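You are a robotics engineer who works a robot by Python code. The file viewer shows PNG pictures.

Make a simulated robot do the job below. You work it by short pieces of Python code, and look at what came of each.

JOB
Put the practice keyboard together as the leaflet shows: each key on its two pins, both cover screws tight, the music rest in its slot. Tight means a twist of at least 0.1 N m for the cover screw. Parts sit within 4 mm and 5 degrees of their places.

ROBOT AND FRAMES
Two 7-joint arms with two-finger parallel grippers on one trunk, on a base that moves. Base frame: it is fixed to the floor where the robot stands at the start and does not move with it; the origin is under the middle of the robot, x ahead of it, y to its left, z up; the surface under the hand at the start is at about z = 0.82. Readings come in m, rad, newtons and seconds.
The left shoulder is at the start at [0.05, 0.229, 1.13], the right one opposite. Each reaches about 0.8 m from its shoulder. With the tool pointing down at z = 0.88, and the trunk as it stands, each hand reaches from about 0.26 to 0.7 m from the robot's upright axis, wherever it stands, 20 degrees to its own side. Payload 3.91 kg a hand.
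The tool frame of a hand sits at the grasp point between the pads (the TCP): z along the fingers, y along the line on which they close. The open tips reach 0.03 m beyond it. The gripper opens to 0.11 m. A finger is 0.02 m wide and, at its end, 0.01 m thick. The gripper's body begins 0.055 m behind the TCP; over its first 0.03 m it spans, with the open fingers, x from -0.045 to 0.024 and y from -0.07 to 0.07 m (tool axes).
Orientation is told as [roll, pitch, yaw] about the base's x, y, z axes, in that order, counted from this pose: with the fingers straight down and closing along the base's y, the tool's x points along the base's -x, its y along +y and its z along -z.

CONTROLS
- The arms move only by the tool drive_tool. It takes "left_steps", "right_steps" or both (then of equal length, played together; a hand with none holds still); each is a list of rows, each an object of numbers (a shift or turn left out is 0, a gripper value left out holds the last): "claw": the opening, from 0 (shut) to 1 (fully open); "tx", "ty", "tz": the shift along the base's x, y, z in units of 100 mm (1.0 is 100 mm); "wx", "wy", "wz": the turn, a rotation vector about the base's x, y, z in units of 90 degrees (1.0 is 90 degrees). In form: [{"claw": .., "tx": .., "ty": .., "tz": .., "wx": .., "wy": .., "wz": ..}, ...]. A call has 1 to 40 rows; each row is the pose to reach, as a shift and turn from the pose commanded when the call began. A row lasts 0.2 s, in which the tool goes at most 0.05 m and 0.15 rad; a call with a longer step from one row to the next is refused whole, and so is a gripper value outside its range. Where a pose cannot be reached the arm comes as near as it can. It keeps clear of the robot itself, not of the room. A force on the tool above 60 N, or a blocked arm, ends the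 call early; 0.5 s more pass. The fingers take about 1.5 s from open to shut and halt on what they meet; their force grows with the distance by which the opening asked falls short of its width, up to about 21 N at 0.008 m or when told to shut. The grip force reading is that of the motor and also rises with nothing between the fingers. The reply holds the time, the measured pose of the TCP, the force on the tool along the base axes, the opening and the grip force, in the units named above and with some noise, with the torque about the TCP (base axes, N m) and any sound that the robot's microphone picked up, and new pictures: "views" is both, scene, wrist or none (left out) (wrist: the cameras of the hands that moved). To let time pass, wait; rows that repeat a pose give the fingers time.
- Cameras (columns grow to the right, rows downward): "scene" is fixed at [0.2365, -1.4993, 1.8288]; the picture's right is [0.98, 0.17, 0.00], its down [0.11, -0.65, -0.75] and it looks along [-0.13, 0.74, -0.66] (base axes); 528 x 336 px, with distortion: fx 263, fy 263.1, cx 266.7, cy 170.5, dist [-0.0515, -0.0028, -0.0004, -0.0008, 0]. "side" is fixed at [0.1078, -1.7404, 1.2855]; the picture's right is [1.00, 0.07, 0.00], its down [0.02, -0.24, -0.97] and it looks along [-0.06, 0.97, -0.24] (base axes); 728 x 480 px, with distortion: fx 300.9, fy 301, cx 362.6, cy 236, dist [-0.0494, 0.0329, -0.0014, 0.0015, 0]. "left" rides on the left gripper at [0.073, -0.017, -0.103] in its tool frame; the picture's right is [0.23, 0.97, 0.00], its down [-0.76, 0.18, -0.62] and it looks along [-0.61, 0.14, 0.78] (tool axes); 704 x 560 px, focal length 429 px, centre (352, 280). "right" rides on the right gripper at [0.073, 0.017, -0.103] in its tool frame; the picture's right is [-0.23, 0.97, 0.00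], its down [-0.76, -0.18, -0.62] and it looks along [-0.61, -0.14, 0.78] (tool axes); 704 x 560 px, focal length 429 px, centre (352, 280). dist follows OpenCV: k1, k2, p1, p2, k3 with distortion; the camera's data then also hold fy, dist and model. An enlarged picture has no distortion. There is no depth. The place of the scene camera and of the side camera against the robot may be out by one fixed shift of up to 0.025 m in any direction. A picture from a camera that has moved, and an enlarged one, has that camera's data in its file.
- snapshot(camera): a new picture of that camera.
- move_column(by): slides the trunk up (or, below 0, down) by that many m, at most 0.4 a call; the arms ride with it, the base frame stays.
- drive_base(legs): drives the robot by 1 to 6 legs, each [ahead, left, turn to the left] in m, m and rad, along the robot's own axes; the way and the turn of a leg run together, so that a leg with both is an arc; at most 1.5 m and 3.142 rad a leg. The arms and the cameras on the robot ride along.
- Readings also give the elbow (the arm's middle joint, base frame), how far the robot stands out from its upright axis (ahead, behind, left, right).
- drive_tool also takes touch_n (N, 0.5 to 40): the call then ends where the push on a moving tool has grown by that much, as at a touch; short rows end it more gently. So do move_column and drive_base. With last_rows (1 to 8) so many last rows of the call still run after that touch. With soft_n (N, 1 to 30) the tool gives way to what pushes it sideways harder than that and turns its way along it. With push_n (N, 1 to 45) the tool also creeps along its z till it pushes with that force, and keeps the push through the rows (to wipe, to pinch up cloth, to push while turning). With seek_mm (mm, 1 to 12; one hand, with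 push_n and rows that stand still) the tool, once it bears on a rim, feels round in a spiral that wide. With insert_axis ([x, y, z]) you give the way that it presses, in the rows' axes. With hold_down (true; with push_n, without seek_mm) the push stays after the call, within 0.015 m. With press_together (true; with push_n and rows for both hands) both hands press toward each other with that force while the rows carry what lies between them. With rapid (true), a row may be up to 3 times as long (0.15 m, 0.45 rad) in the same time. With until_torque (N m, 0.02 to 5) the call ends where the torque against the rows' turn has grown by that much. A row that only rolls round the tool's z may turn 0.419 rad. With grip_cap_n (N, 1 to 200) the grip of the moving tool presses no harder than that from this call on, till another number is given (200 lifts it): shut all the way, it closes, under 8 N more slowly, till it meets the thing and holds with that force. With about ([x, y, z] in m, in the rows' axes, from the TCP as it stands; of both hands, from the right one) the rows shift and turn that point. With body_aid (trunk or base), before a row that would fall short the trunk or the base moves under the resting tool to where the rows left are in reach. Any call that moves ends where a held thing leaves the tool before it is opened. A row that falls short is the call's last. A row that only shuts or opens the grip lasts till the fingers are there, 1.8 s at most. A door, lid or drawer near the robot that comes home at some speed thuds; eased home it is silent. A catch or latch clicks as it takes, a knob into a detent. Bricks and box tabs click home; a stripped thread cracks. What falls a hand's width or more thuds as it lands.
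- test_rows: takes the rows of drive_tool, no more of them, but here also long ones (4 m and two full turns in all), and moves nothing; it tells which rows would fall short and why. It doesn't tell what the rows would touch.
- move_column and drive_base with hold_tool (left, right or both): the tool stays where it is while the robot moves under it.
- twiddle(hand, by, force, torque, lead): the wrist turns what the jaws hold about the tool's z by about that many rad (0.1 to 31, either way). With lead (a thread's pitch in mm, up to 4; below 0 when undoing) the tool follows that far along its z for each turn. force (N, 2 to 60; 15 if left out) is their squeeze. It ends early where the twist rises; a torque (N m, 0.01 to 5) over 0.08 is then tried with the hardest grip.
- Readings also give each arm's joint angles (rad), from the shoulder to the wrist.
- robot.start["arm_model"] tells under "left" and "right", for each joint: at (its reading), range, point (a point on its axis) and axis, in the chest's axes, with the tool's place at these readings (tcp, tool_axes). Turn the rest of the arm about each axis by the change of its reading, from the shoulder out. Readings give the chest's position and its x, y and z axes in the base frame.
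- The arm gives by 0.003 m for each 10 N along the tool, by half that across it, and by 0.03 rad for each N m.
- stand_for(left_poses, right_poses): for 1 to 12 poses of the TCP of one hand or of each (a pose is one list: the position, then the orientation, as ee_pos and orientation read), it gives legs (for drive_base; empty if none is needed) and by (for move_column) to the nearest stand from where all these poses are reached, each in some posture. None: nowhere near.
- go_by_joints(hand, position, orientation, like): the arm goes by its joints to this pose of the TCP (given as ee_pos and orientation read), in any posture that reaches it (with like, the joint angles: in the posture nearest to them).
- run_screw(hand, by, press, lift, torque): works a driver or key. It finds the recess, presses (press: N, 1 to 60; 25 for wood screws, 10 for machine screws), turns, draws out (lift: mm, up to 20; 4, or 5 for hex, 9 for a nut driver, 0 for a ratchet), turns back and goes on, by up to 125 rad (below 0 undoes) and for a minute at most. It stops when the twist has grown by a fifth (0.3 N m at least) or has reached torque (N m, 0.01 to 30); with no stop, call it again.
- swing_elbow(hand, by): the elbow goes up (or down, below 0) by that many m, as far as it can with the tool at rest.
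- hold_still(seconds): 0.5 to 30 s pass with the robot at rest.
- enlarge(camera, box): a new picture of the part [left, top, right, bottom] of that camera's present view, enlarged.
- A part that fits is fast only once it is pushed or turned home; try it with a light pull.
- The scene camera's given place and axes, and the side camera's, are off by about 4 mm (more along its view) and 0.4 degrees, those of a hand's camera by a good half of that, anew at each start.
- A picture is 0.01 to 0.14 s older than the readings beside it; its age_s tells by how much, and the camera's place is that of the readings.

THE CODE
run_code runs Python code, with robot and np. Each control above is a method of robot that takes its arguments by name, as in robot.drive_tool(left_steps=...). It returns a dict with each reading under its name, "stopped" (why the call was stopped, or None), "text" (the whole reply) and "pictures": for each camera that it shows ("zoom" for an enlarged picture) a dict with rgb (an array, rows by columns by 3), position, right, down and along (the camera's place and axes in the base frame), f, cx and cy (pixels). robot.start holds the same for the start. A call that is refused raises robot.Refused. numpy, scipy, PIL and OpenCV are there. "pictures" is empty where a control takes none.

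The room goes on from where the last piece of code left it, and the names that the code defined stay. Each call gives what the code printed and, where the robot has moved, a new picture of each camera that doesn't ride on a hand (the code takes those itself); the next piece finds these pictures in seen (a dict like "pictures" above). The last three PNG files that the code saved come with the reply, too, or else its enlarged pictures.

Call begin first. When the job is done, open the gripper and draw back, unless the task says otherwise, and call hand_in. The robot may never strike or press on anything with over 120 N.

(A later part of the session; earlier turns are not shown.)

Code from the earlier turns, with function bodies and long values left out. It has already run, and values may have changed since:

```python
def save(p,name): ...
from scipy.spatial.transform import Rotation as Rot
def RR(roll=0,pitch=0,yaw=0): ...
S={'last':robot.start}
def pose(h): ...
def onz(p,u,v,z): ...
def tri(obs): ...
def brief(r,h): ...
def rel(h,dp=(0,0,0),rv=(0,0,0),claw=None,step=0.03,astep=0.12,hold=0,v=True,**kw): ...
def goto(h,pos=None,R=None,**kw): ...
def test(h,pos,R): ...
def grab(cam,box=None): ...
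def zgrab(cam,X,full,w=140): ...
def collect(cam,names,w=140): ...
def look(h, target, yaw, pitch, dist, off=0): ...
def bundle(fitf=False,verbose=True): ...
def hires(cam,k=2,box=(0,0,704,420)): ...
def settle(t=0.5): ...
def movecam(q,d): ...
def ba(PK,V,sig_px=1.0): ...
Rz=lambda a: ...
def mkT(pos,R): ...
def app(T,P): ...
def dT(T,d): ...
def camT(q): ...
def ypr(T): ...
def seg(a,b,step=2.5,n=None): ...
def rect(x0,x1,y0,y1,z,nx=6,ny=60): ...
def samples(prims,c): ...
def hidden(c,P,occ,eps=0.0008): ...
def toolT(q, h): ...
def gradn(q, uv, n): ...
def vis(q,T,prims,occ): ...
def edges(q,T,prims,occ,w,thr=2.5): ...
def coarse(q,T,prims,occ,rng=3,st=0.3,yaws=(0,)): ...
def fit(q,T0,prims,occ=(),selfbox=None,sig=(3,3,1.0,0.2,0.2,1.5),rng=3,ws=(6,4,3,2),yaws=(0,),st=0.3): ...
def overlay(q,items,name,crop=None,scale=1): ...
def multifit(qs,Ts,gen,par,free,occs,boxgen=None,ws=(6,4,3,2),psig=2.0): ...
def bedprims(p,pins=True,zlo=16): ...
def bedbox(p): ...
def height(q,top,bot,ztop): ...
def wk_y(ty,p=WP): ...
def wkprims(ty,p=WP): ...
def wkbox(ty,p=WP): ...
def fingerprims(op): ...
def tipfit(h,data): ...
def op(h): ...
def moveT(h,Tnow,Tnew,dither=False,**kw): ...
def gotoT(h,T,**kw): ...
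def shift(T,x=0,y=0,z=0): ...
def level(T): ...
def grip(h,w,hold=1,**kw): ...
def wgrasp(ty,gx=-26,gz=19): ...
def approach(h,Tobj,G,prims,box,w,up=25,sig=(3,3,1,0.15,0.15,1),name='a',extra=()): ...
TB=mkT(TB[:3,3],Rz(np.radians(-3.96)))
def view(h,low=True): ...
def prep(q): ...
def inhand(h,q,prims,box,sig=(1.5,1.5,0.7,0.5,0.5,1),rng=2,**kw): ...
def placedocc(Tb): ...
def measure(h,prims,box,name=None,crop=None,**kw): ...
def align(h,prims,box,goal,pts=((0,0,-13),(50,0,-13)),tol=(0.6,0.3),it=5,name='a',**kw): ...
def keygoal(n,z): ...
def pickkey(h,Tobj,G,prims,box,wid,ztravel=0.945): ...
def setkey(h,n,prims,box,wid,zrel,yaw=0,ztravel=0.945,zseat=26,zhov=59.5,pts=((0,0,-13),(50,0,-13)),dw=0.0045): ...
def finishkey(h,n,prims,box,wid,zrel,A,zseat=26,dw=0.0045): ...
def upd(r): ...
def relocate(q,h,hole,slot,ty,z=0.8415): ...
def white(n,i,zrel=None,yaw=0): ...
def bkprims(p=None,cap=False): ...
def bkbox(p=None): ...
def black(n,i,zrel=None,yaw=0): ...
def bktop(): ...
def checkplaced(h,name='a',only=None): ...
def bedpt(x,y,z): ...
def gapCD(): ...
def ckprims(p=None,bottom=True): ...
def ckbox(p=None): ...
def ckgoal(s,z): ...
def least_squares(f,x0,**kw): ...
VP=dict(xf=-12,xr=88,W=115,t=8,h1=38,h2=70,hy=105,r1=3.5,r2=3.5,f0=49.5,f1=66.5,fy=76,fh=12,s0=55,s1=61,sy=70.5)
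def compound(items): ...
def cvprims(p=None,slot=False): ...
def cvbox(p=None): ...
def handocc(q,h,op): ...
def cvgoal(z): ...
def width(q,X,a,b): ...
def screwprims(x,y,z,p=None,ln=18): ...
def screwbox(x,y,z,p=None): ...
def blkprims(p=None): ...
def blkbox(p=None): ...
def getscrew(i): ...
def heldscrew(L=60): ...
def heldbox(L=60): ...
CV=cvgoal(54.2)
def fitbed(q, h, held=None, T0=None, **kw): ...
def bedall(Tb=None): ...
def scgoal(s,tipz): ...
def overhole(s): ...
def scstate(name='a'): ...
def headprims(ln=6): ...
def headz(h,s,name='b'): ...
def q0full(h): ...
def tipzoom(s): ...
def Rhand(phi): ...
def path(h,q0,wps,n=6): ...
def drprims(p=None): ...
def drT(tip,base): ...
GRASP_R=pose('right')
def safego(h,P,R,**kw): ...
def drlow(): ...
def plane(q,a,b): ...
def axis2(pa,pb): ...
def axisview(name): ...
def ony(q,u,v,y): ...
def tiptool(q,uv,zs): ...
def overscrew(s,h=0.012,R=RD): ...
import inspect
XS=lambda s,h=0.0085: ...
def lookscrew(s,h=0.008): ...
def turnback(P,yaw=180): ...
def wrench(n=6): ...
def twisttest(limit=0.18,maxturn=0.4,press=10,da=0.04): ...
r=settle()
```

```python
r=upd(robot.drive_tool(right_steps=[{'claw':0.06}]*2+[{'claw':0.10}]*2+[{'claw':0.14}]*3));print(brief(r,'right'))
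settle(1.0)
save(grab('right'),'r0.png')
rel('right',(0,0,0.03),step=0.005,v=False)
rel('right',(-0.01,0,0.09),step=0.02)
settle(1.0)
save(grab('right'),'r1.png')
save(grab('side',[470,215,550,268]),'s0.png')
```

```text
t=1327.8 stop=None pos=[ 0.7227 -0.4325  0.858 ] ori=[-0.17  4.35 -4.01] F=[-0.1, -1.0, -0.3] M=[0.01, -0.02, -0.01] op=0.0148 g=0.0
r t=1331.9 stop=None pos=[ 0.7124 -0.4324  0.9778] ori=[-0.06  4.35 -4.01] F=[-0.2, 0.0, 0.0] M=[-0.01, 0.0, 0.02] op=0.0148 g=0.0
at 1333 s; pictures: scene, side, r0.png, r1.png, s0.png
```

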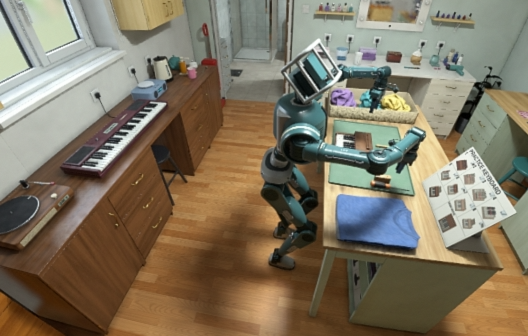

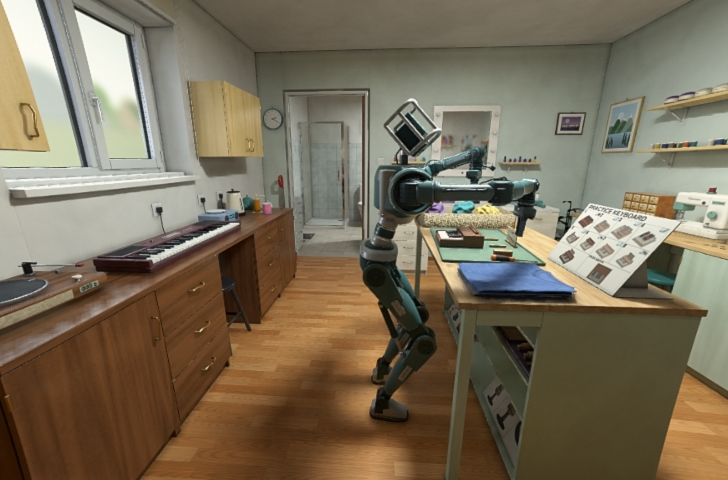

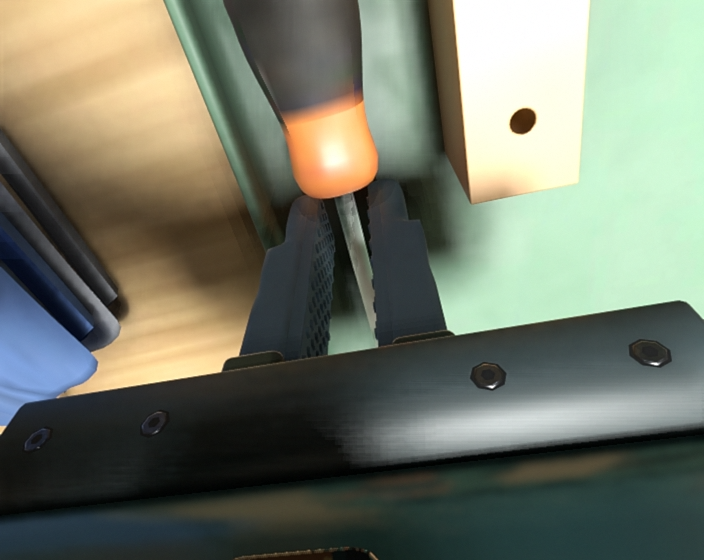

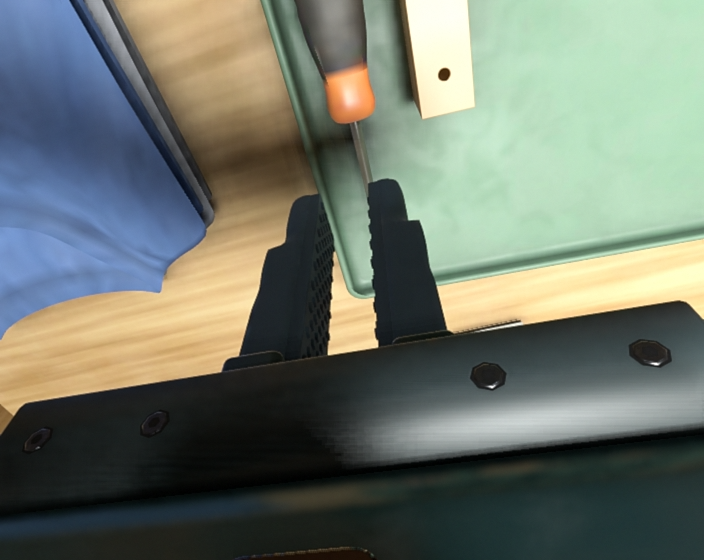

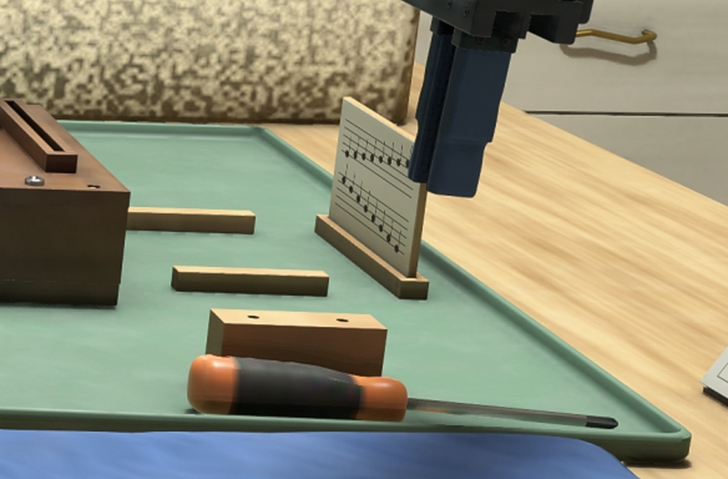

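```python
safego('right',np.array([0.62,-0.45,1.0]),RR(0,0,-90));settle()
safego('right',np.array([0.5596,-0.490,0.981]),Rhand(90));settle()
RM=RR(0,0,86)
safego('left',np.array([0.76,-0.135,1.02]),RM);settle()
print(S['last']['left_joint angles'])
q=view('left');save(q,'l0.png');save(grab('right'),'r0.png')
```

```text
r t=1335.9 stop=None pos=[ 0.619  -0.4495  1.0007] ori=[  0.11   0.4  -90.13] F=[-0.4, 0.1, -0.1] M=[0.0, 0.0, 0.0] op=0.0148 g=0.0
r t=1339.6 stop=None pos=[ 0.5605 -0.4904  0.9806] ori=[ -38.9    89.38 -129.26] F=[0.6, -0.2, 0.0] M=[0.0, 0.01, -0.01] op=0.0148 g=0.0
l t=1342.4 stop=None pos=[ 0.7603 -0.1348  1.0188] ori=[ 0.   -0.23 85.94] F=[0.6, 1.0, -0.1] M=[0.02, 0.0, 0.02] op=0.0531 g=0.1
[1.66, 0.525, -1.545, 1.091, -1.538, 1.67, -1.073]
at 1343 s; pictures: scene, side, l0.png, r0.png
```

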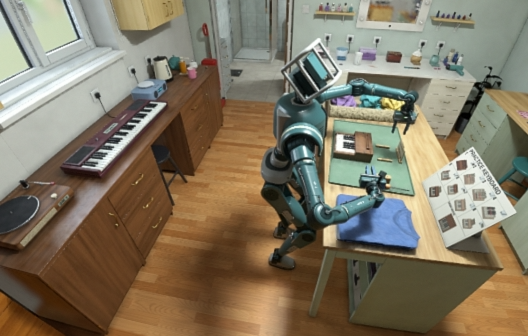

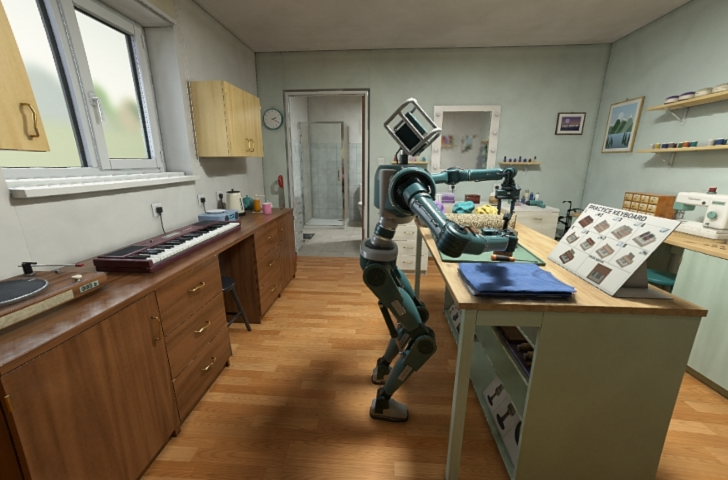

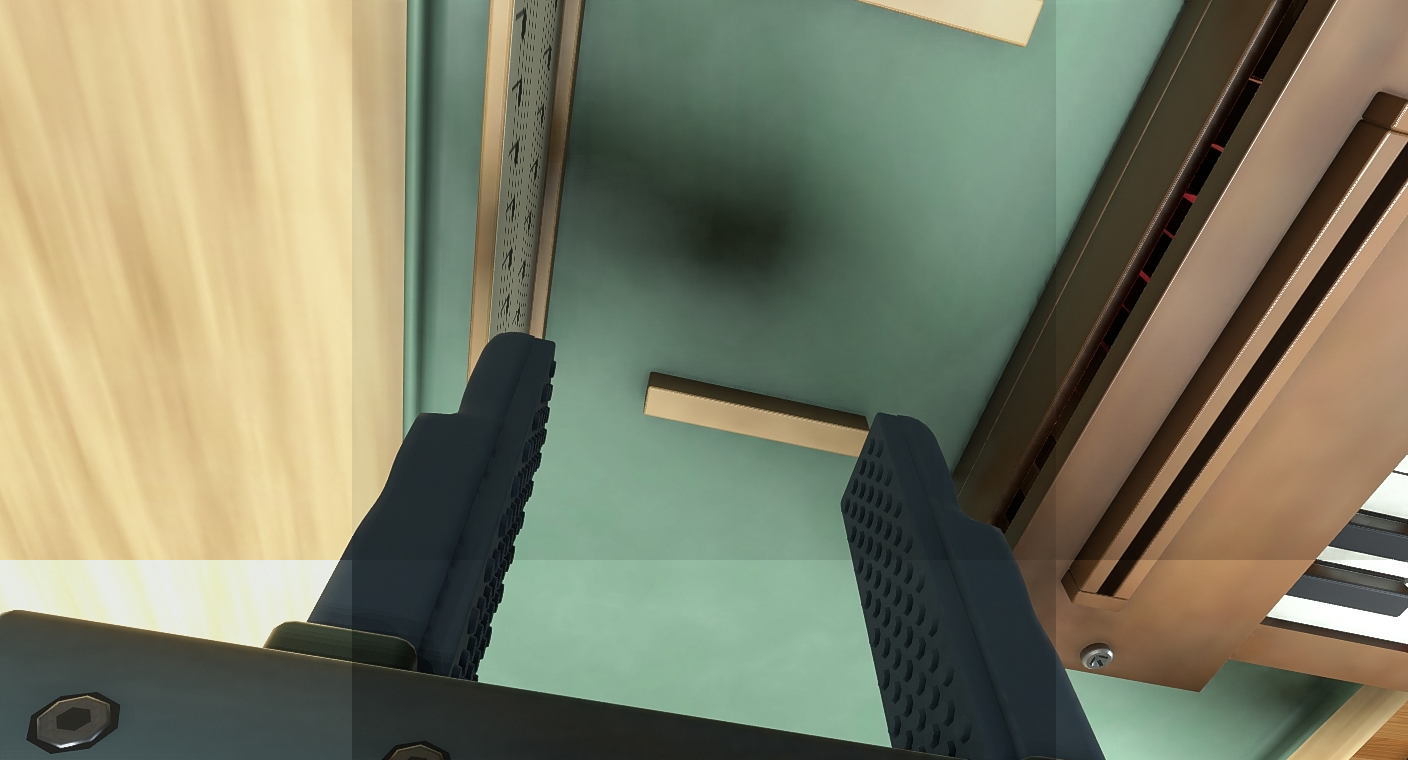

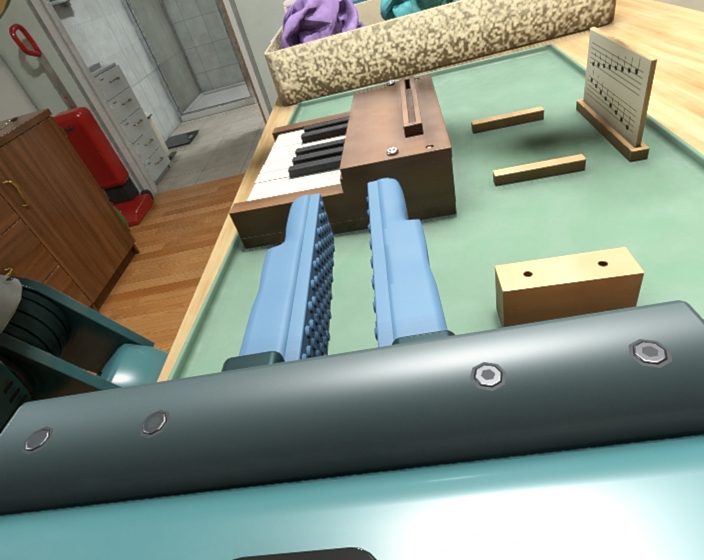

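```python
print(VP);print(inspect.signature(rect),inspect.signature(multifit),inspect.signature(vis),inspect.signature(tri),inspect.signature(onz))
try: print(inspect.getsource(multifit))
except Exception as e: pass
safego('left',np.array([0.80,-0.17,1.01]),RM);settle()
qa=view('left');save(qa,'l0.png')
safego('left',np.array([0.765,-0.14,1.0]),RR(0,0,176));settle()
qb=view('left');save(qb,'l1.png')
```

```text
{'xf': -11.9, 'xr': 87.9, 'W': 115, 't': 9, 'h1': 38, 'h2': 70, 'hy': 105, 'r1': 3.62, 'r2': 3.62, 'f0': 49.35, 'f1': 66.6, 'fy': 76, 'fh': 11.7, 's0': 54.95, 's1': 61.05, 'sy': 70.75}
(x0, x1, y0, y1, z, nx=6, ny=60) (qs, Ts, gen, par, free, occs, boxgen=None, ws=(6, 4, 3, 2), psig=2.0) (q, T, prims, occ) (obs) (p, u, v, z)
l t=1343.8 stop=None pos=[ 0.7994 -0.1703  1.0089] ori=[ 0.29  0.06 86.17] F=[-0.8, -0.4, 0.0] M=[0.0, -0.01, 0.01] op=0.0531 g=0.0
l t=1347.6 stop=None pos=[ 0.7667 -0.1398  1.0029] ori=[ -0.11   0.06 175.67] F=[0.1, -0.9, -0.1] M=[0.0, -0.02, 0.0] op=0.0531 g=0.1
at 1348 s; pictures: scene, side, l0.png, l1.png
```

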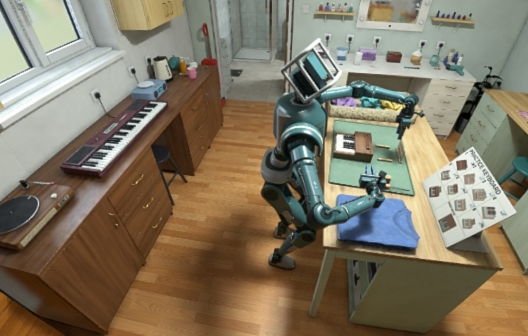

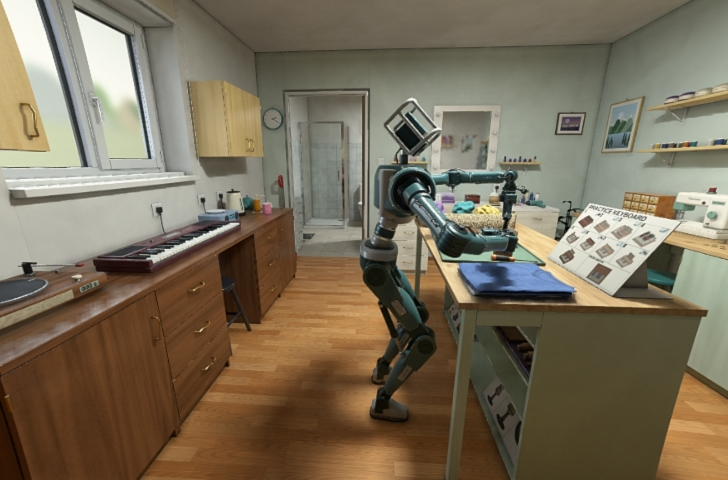

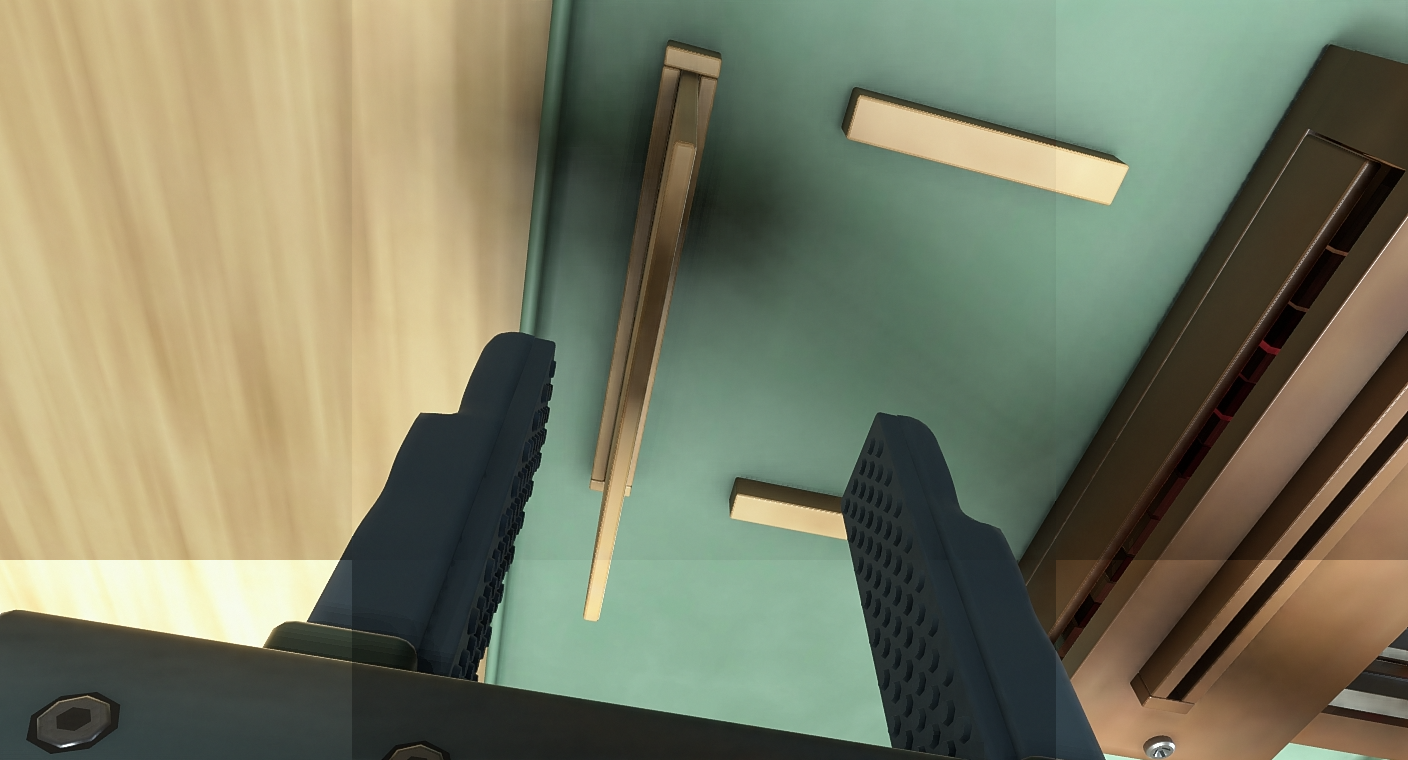

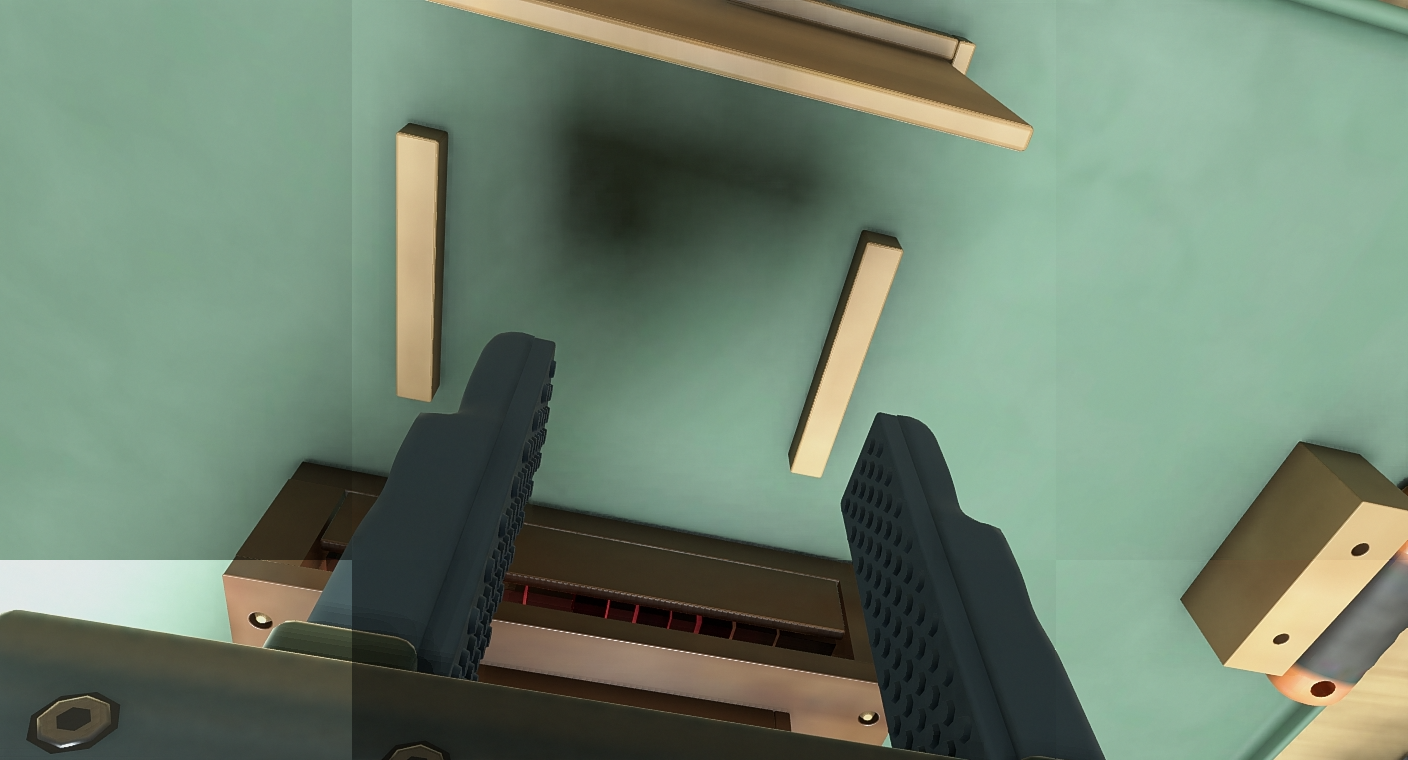

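```python
print(tri([(qa,675,141),(qb,1033,127)]),tri([(qa,696,145),(qb,1024,151)]))
for uv in [(675,141),(696,145),(584,619),(599,621)]: print(onz(qa,*uv,0.9145))
def mrprims(L=140,t=5,H=86,vis_h=72,bottom=False):
    pr=rect(-t/2,t/2,-L/2,L/2,0,4,50)
    hh=H if bottom else vis_h
    pr+=[('seg',(sx*t/2,sy*L/2,-1),(sx*t/2,sy*L/2,-hh+1),16) for sx in(1,-1) for sy in(1,-1)]
    if bottom: pr+=rect(-t/2,t/2,-L/2,L/2,-H,4,50)
    return pr
def mrbox(L=140,t=5,H=86): return [((-t/2,-L/2,-H),(t/2,L/2,0))]
T0=mkT([0.8112,-0.128,0.9145],Rot.from_euler('z',-4,degrees=True).as_matrix())
Ta,ia=fit(qa,T0,mrprims(),handocc(qa,'left',op('left')),mrbox(),sig=(3,3,1.5,0.7,0.7,1.5),rng=4);print(ypr(Ta),ia)
Tb_,ib=fit(qb,T0,mrprims(),handocc(qb,'left',op('left')),mrbox(),sig=(3,3,1.5,0.7,0.7,1.5),rng=4);print(ypr(Tb_),ib)
overlay(qa,[(Ta,mrprims(),[(Ta,mrbox())],(255,0,0))],'a',crop=(500,0,800,660),scale=2)
overlay(qb,[(Tb_,mrprims(),[(Tb_,mrbox())],(255,0,0))],'b',crop=(400,0,1100,200),scale=2)
```

```text
(array([ 0.8097, -0.1974,  0.9142]), [0.00028074119452930926, 0.00028074119452933273]) (array([ 0.8051, -0.1973,  0.9142]), [0.00027641365766562783, 0.0002764136576655949])
[ 0.8094 -0.1973  0.9145]
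[ 0.8049 -0.1973  0.9145]
[ 0.8192 -0.0567  0.9145]
[ 0.8145 -0.0566  0.9145]
[ 812.03 -127.21  914.82] rpy [ 0.37 -0.08 -3.96] {'n': 136, 'of': 156, 'med': 0.49, 'sd': array([0.08, 0.42, 1.05, 0.52, 0.2 , 0.09])}
[ 812.46 -127.72  913.75] rpy [ 0.07 -0.04 -4.18] {'n': 79, 'of': 96, 'med': 0.29, 'sd': array([0.22, 0.68, 1.42, 0.66, 0.29, 0.12])}
at 1348 s; pictures: a.png, b.png
```

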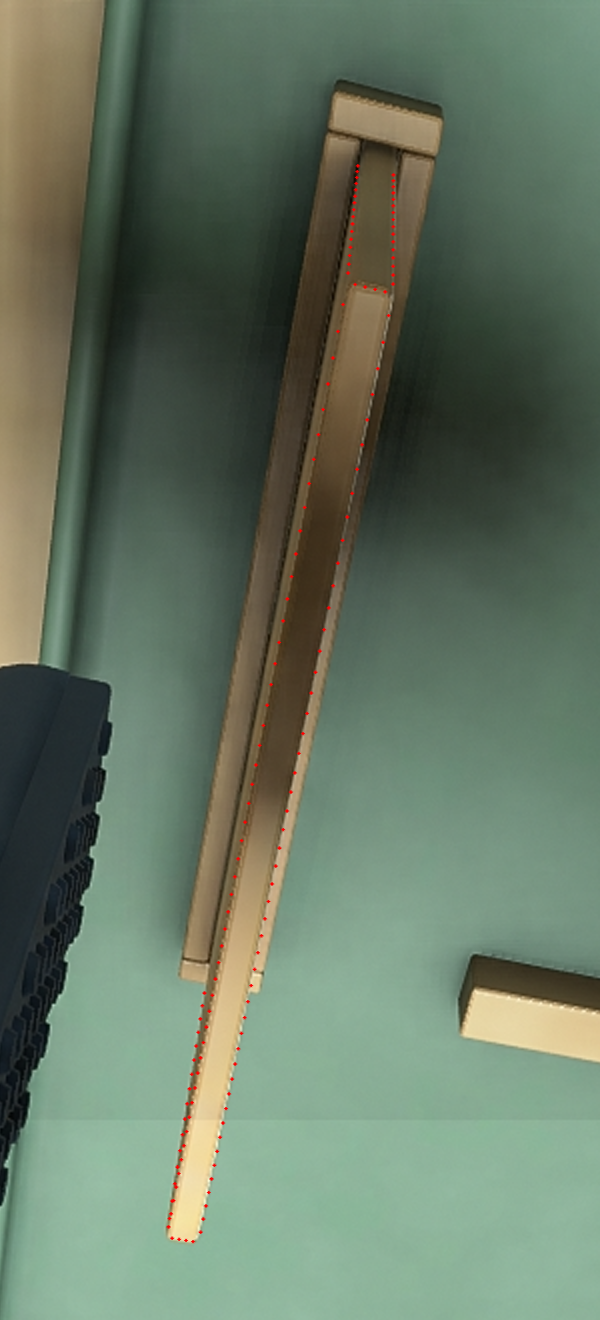

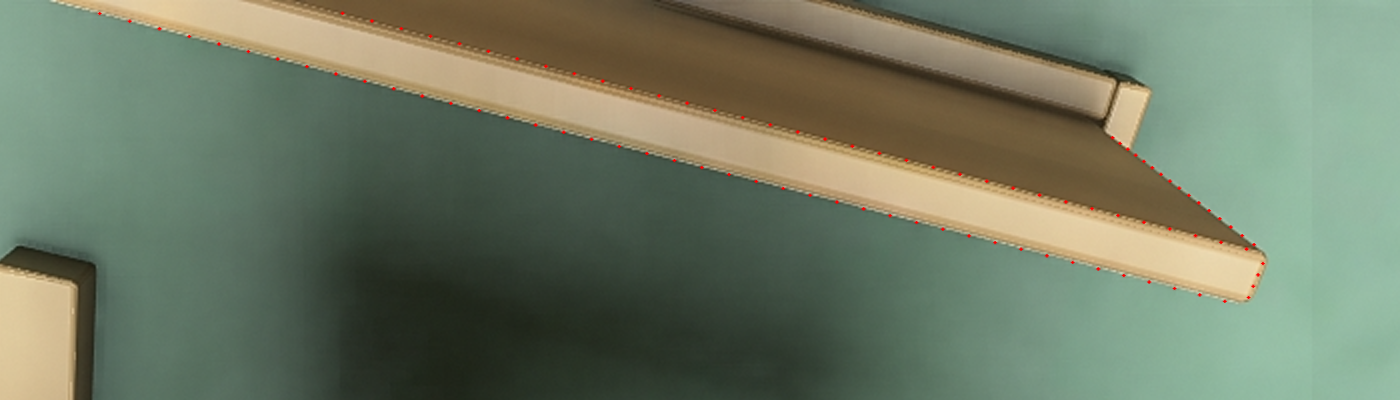

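```python
TM=mkT([0.8122,-0.1274,0.9142],Rot.from_euler('z',-4.0,degrees=True).as_matrix())
PG=app(TM,[0,-0.028,-0.005])
print(PG,test('left',PG,RM))
safego('left',PG+[0,0,0.075],RM,claw=0.025/0.11);settle()
goto('left',PG+[0,0,0.045],RM,step=0.01,hold=2);settle()
def fitM(T0,prims=None,sig=(3,3,1.0,0.5,0.5,1.5),name='a',crop=(500,0,900,660)):
    q=view('left');prims=prims or mrprims();oc=handocc(q,'left',op('left'))
    T,inf=fit(q,T0,prims,oc,mrbox(),sig=sig,rng=4)
    G=np.linalg.inv(toolT(q,'left'))@T
    print('plate',ypr(T),inf);print('tool in plate',ypr(np.linalg.inv(G)))
    overlay(q,[(T,prims,oc+[(T,mrbox())],(255,0,0))],name,crop=crop,scale=2)
    return q,T,G
q,T,G=fitM(TM)
```

```text
[ 0.8102 -0.1553  0.9092] every row is in reach
l t=1351.2 stop=None pos=[ 0.8093 -0.1558  0.9829] ori=[ 0.34  0.   86.06] F=[-0.4, 0.0, 0.4] M=[0.02, 0.01, 0.0] op=0.0249 g=0.1
l t=1352.8 stop=None pos=[ 0.8109 -0.1558  0.9546] ori=[-0.06 -0.11 86.23] F=[-0.5, -0.6, -0.2] M=[0.02, -0.01, -0.01] op=0.0249 g=0.1
plate [ 812.96 -126.69  913.88] rpy [-0.08  0.11 -4.07] {'n': 107, 'of': 142, 'med': 0.3, 'sd': array([0.11, 0.39, 0.89, 0.44, 0.26, 0.09])}
tool in plate [ -0.67 -28.25  38.49] rpy [-179.72    0.16  -89.84]
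at 1353 s; pictures: scene, side, a.png
```

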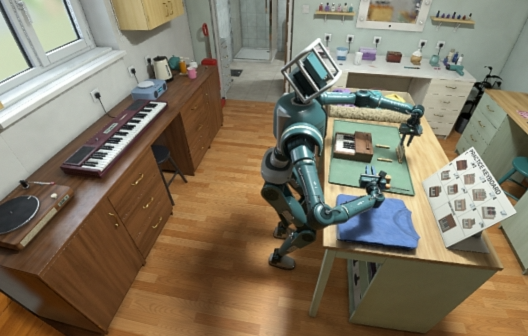

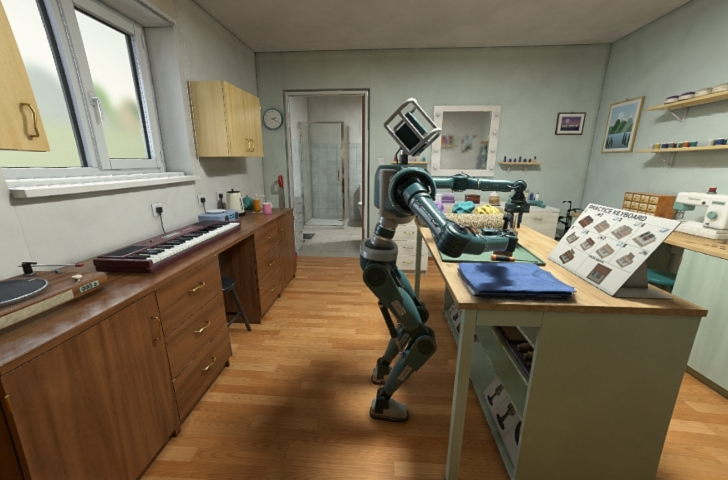

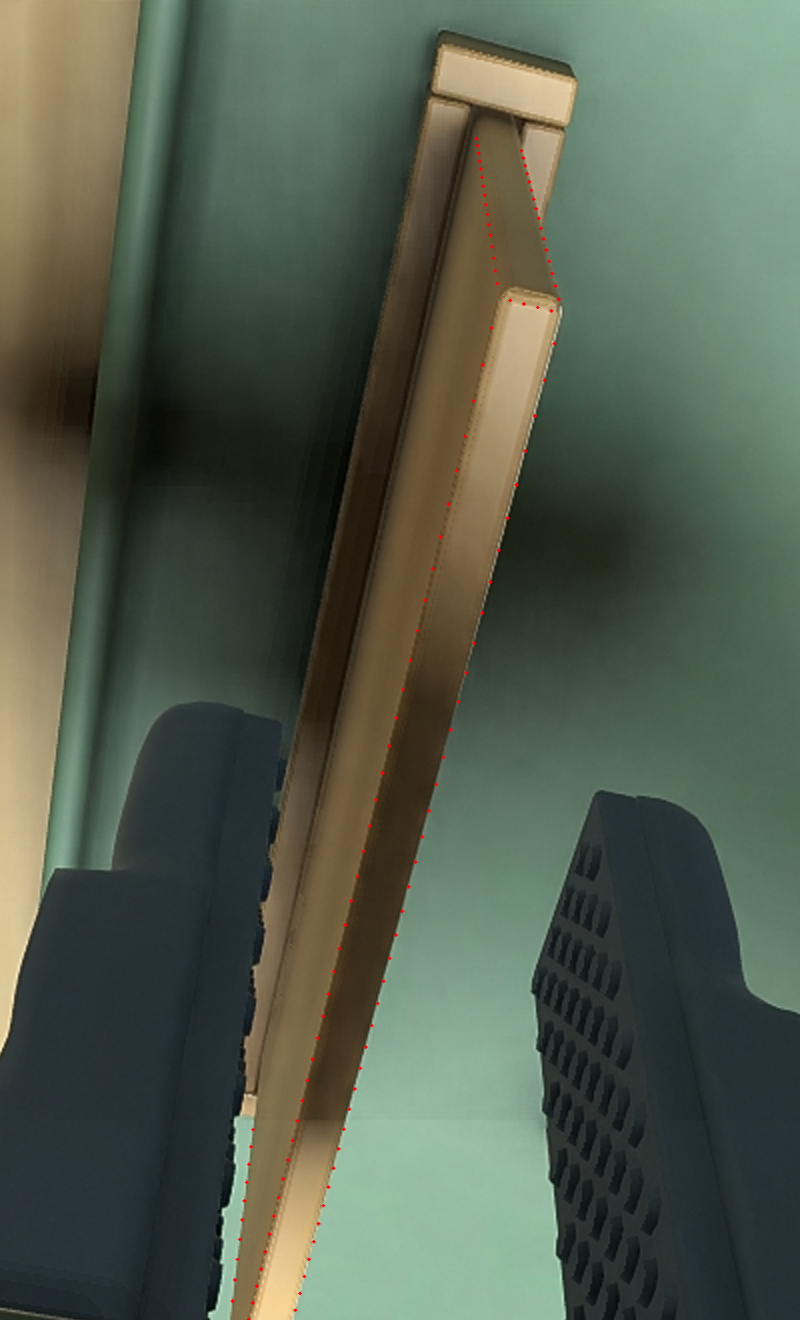

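```python
rel('left',(0.0007,0,-0.043),step=0.005,hold=2,touch_n=3);settle()
q,T,G=fitM(TM,crop=(500,0,950,700))
```

```text
l t=1355.7 stop=None pos=[ 0.8119 -0.1546  0.911 ] ori=[-0.06 -0.11 86.23] F=[0.1, -0.5, 0.2] M=[-0.02, -0.04, -0.03] op=0.0249 g=0.0
plate [ 812.65 -127.8   914.08] rpy [-0.01  0.05 -3.95] {'n': 72, 'of': 98, 'med': 0.17, 'sd': array([0.15, 0.3 , 0.83, 0.41, 0.26, 0.14])}
tool in plate [  0.12 -27.72  -3.42] rpy [-179.9     0.11  -89.83]
at 1356 s; pictures: scene, side, a.png
```

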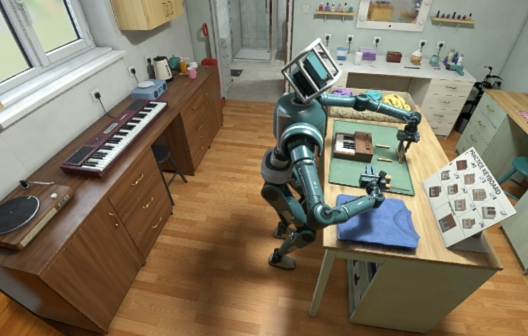

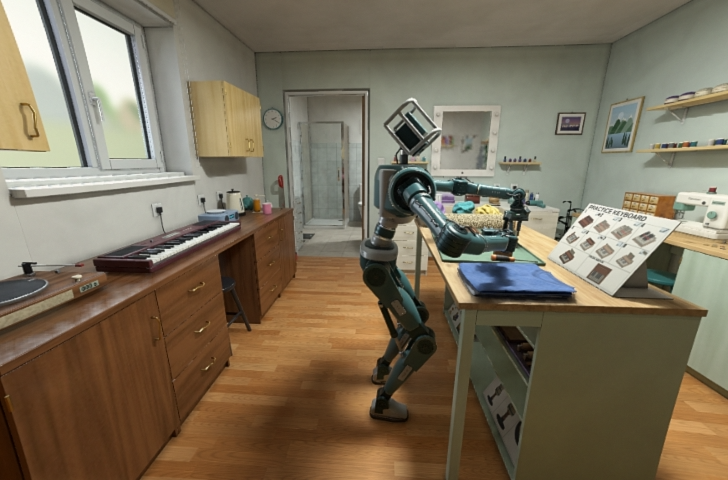

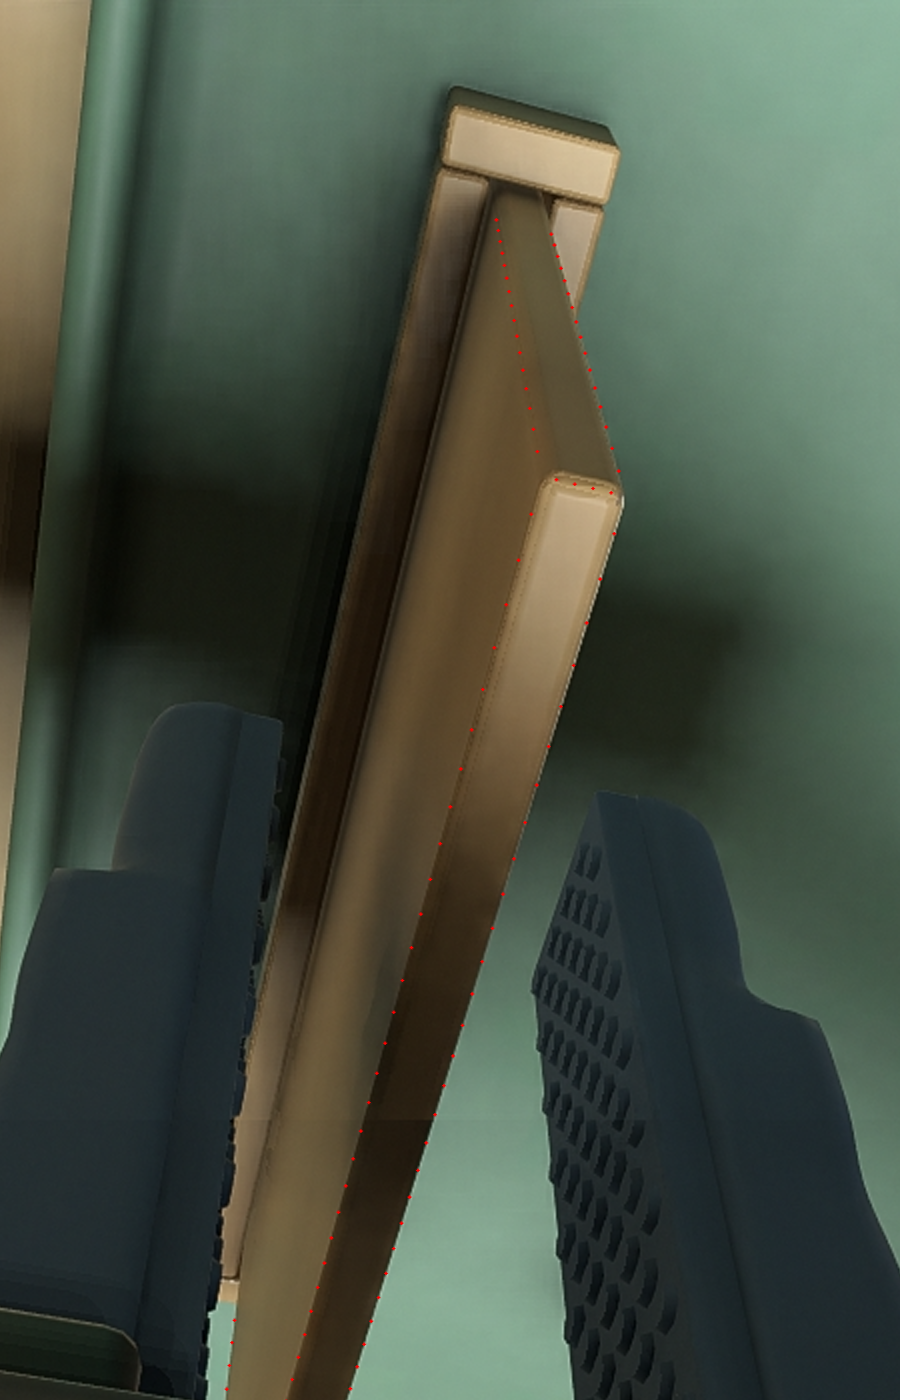

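```python
GM=G.copy()
r=upd(robot.drive_tool(left_steps=[{'claw':0.09}]*2))
r=upd(robot.drive_tool(left_steps=[{'claw':0.0}]*4,grip_cap_n=200));print(brief(r,'left'))
print(wrench(2))
rel('left',(0,0,0.006),step=0.002,touch_n=4);print(wrench(2))
fr=grab('right');save(zgrab('right',app(TM,[0,-0.03,-0.06]),fr,120),'r0.png')
rel('left',(0,0,0.016),step=0.002,touch_n=4);print(wrench(2))
save(zgrab('right',app(TM,[0,-0.03,-0.06]),fr,120),'r1.png')
```

```text
t=1358.2 stop=None pos=[ 0.8119 -0.1545  0.9111] ori=[-0.06 -0.11 86.23] F=[-0.4, 0.6, -0.2] M=[0.01, 0.0, -0.01] op=0.0042 g=20.8
(array([ 0.29, -0.24,  0.2 ]), array([ 0.03 , -0.015,  0.   ]), 0.01)
l t=1360.3 stop=None pos=[ 0.8115 -0.1551  0.9169] ori=[-0.17 -0.11 86.23] F=[-0.4, 0.4, -1.1] M=[0.0, 0.01, 0.01] op=0.0042 g=20.4
(array([-0.04,  0.1 , -0.55]), array([-0.03, -0.01,  0.01]), 0.01)
l t=1363.3 stop=None pos=[ 0.8093 -0.1542  0.9327] ori=[-0.06 -0.11 86.23] F=[-0.6, -0.1, -0.2] M=[0.0, -0.01, 0.03] op=0.0042 g=20.9
(array([ 0.24,  0.12, -0.62]), array([0.015, 0.01 , 0.   ]), 0.0)
at 1364 s; pictures: scene, side, r0.png, r1.png
```

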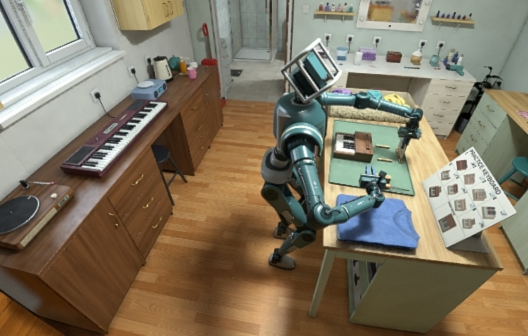

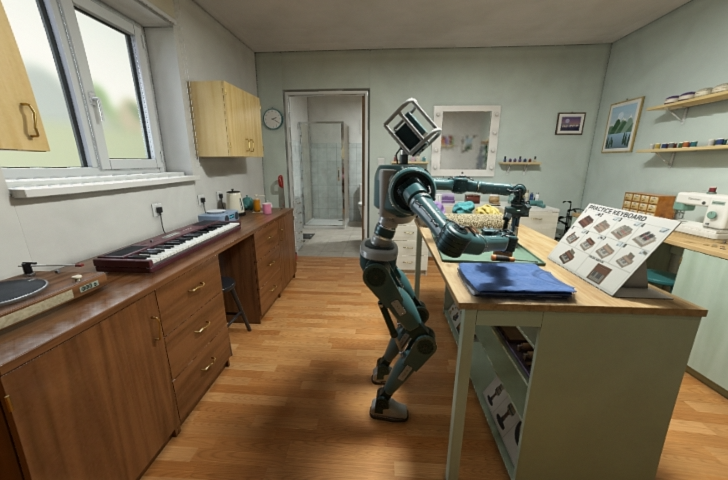

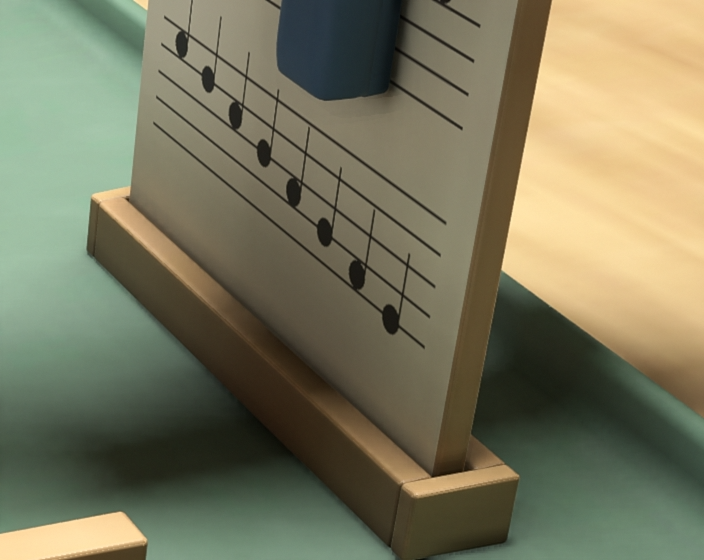

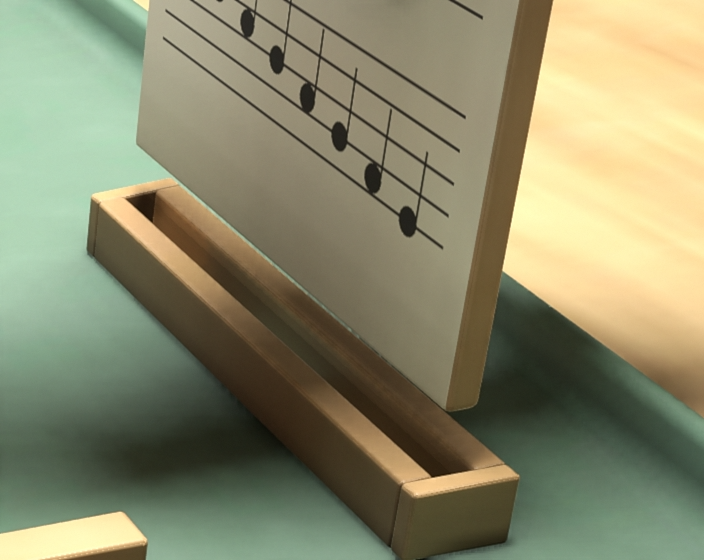

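```python
rel('left',(0,0,0.09),step=0.02,v=False);settle()
Tgoal=TB@CV@mkT([0.058+0.0012,0,0.0117+0.086+0.014],np.eye(3))
Ttool=Tgoal@np.linalg.inv(GM);print(ypr(Ttool))
safego('left',Ttool[:3,3]+[0,0,0.02],Ttool[:3,:3]);settle()
goto('left',Ttool[:3,3],Ttool[:3,:3],step=0.005,hold=2);settle()
q=view('left');save(q,'l0.png')
fr=grab('right');save(zgrab('right',app(TB@CV,[0.058,-0.02,0.02]),fr,110),'r0.png')
```

```text
[ 606.42 -143.11 1004.73] rpy [-179.9     0.11  -93.79]
l t=1368.0 stop=None pos=[ 0.6046 -0.142   1.0233] ori=[-0.17  0.   86.23] F=[-0.8, 0.7, -1.3] M=[-0.03, -0.01, 0.0] op=0.0042 g=20.6
l t=1369.7 stop=None pos=[ 0.6067 -0.1443  1.0057] ori=[-0.06 -0.11 86.23] F=[0.7, 0.6, -0.5] M=[0.0, -0.03, -0.01] op=0.0042 g=21.2
at 1370 s; pictures: scene, side, l0.png, r0.png
```

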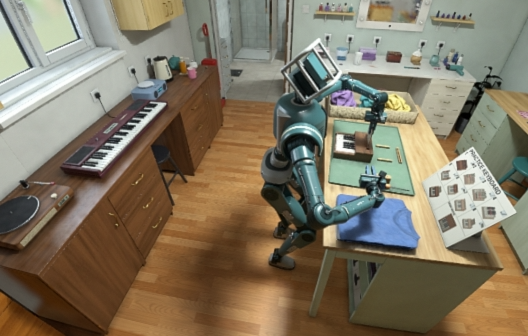

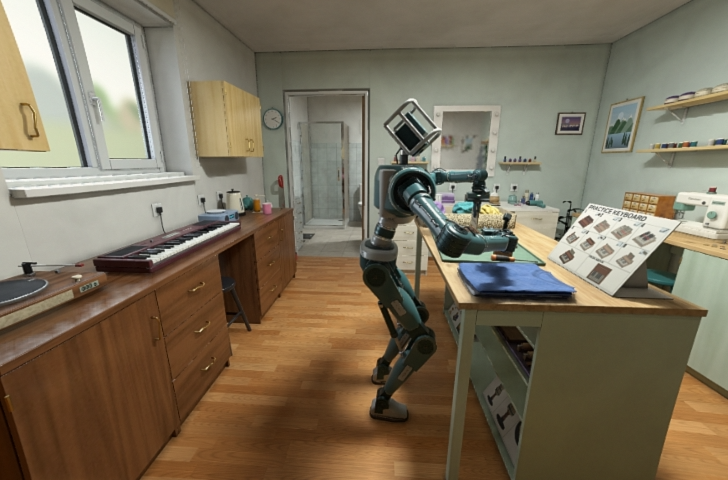

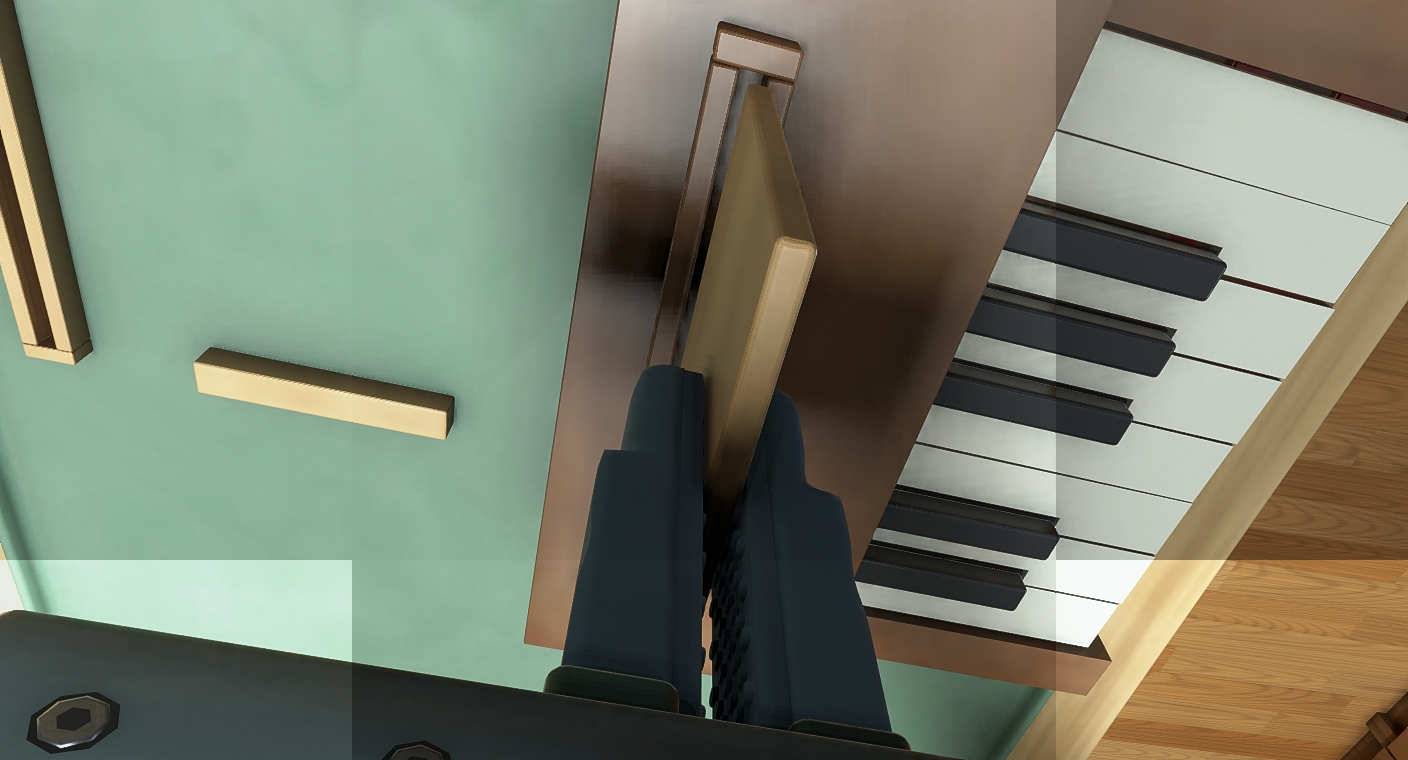

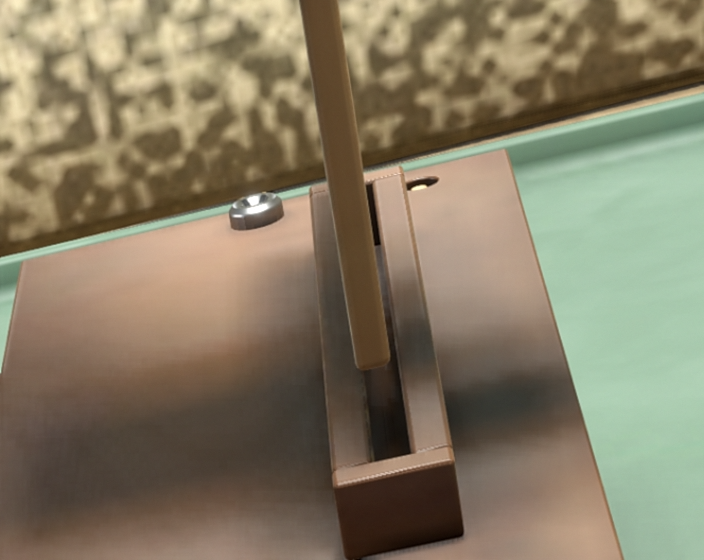

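```python
def relM(G,name='a',q=None):
    q=q or view('left');oc=handocc(q,'left',op('left'));Tt=toolT(q,'left')
    pr=mrprims(bottom=True)
    T,inf=fit(q,Tt@G,pr,oc,mrbox(),sig=(0.4,1,0.7,0.5,0.3,0.3),rng=2)
    Tb,ib,_=fitbed(q,'left',held=(T,mrbox()),T0=TB@mkT([0.0012,0,0],np.eye(3)))
    Ts=Tb@CV@mkT([0.058,0,0.0117],np.eye(3))
    D=np.linalg.inv(Ts)@T
    print('plate in tool',ypr(np.linalg.inv(Tt)@T),inf['n'],inf['med'],'| cover',ypr(Tb),ib['n'],ib['med'],ib['sd'])
    print('  plate in slot',ypr(D),' near',(app(D,[0,-0.07,-0.086])*1000).round(2),'far',(app(D,[0,0.07,-0.086])*1000).round(2))
    overlay(q,[(T,pr,oc+[(T,mrbox())],(255,0,0)),(Tb@CV,cvprims(),oc+[(T,mrbox()),(Tb@CV,cvbox())],(0,255,255))],name,crop=(500,0,1150,680),scale=2)
    return T,Ts,np.linalg.inv(Tt)@T
T,Ts,G2=relM(GM,q=q)
```

```text
plate in tool [-27.53   0.39  -3.68] rpy [179.76   0.1  -89.65] 73 0.25 | cover [ 550.04 -112.15  842.81] rpy [ 0.08 -0.07 -4.54] 160 0.38 [0.19 0.3  0.28 0.17 0.18 0.08]
  plate in slot [ -0.77   0.56 100.1 ] rpy [-0.28 -0.09  0.29]  near [ -0.28 -69.87  14.44] far [-0.99 70.13 13.75]
at 1370 s; pictures: a.png
```

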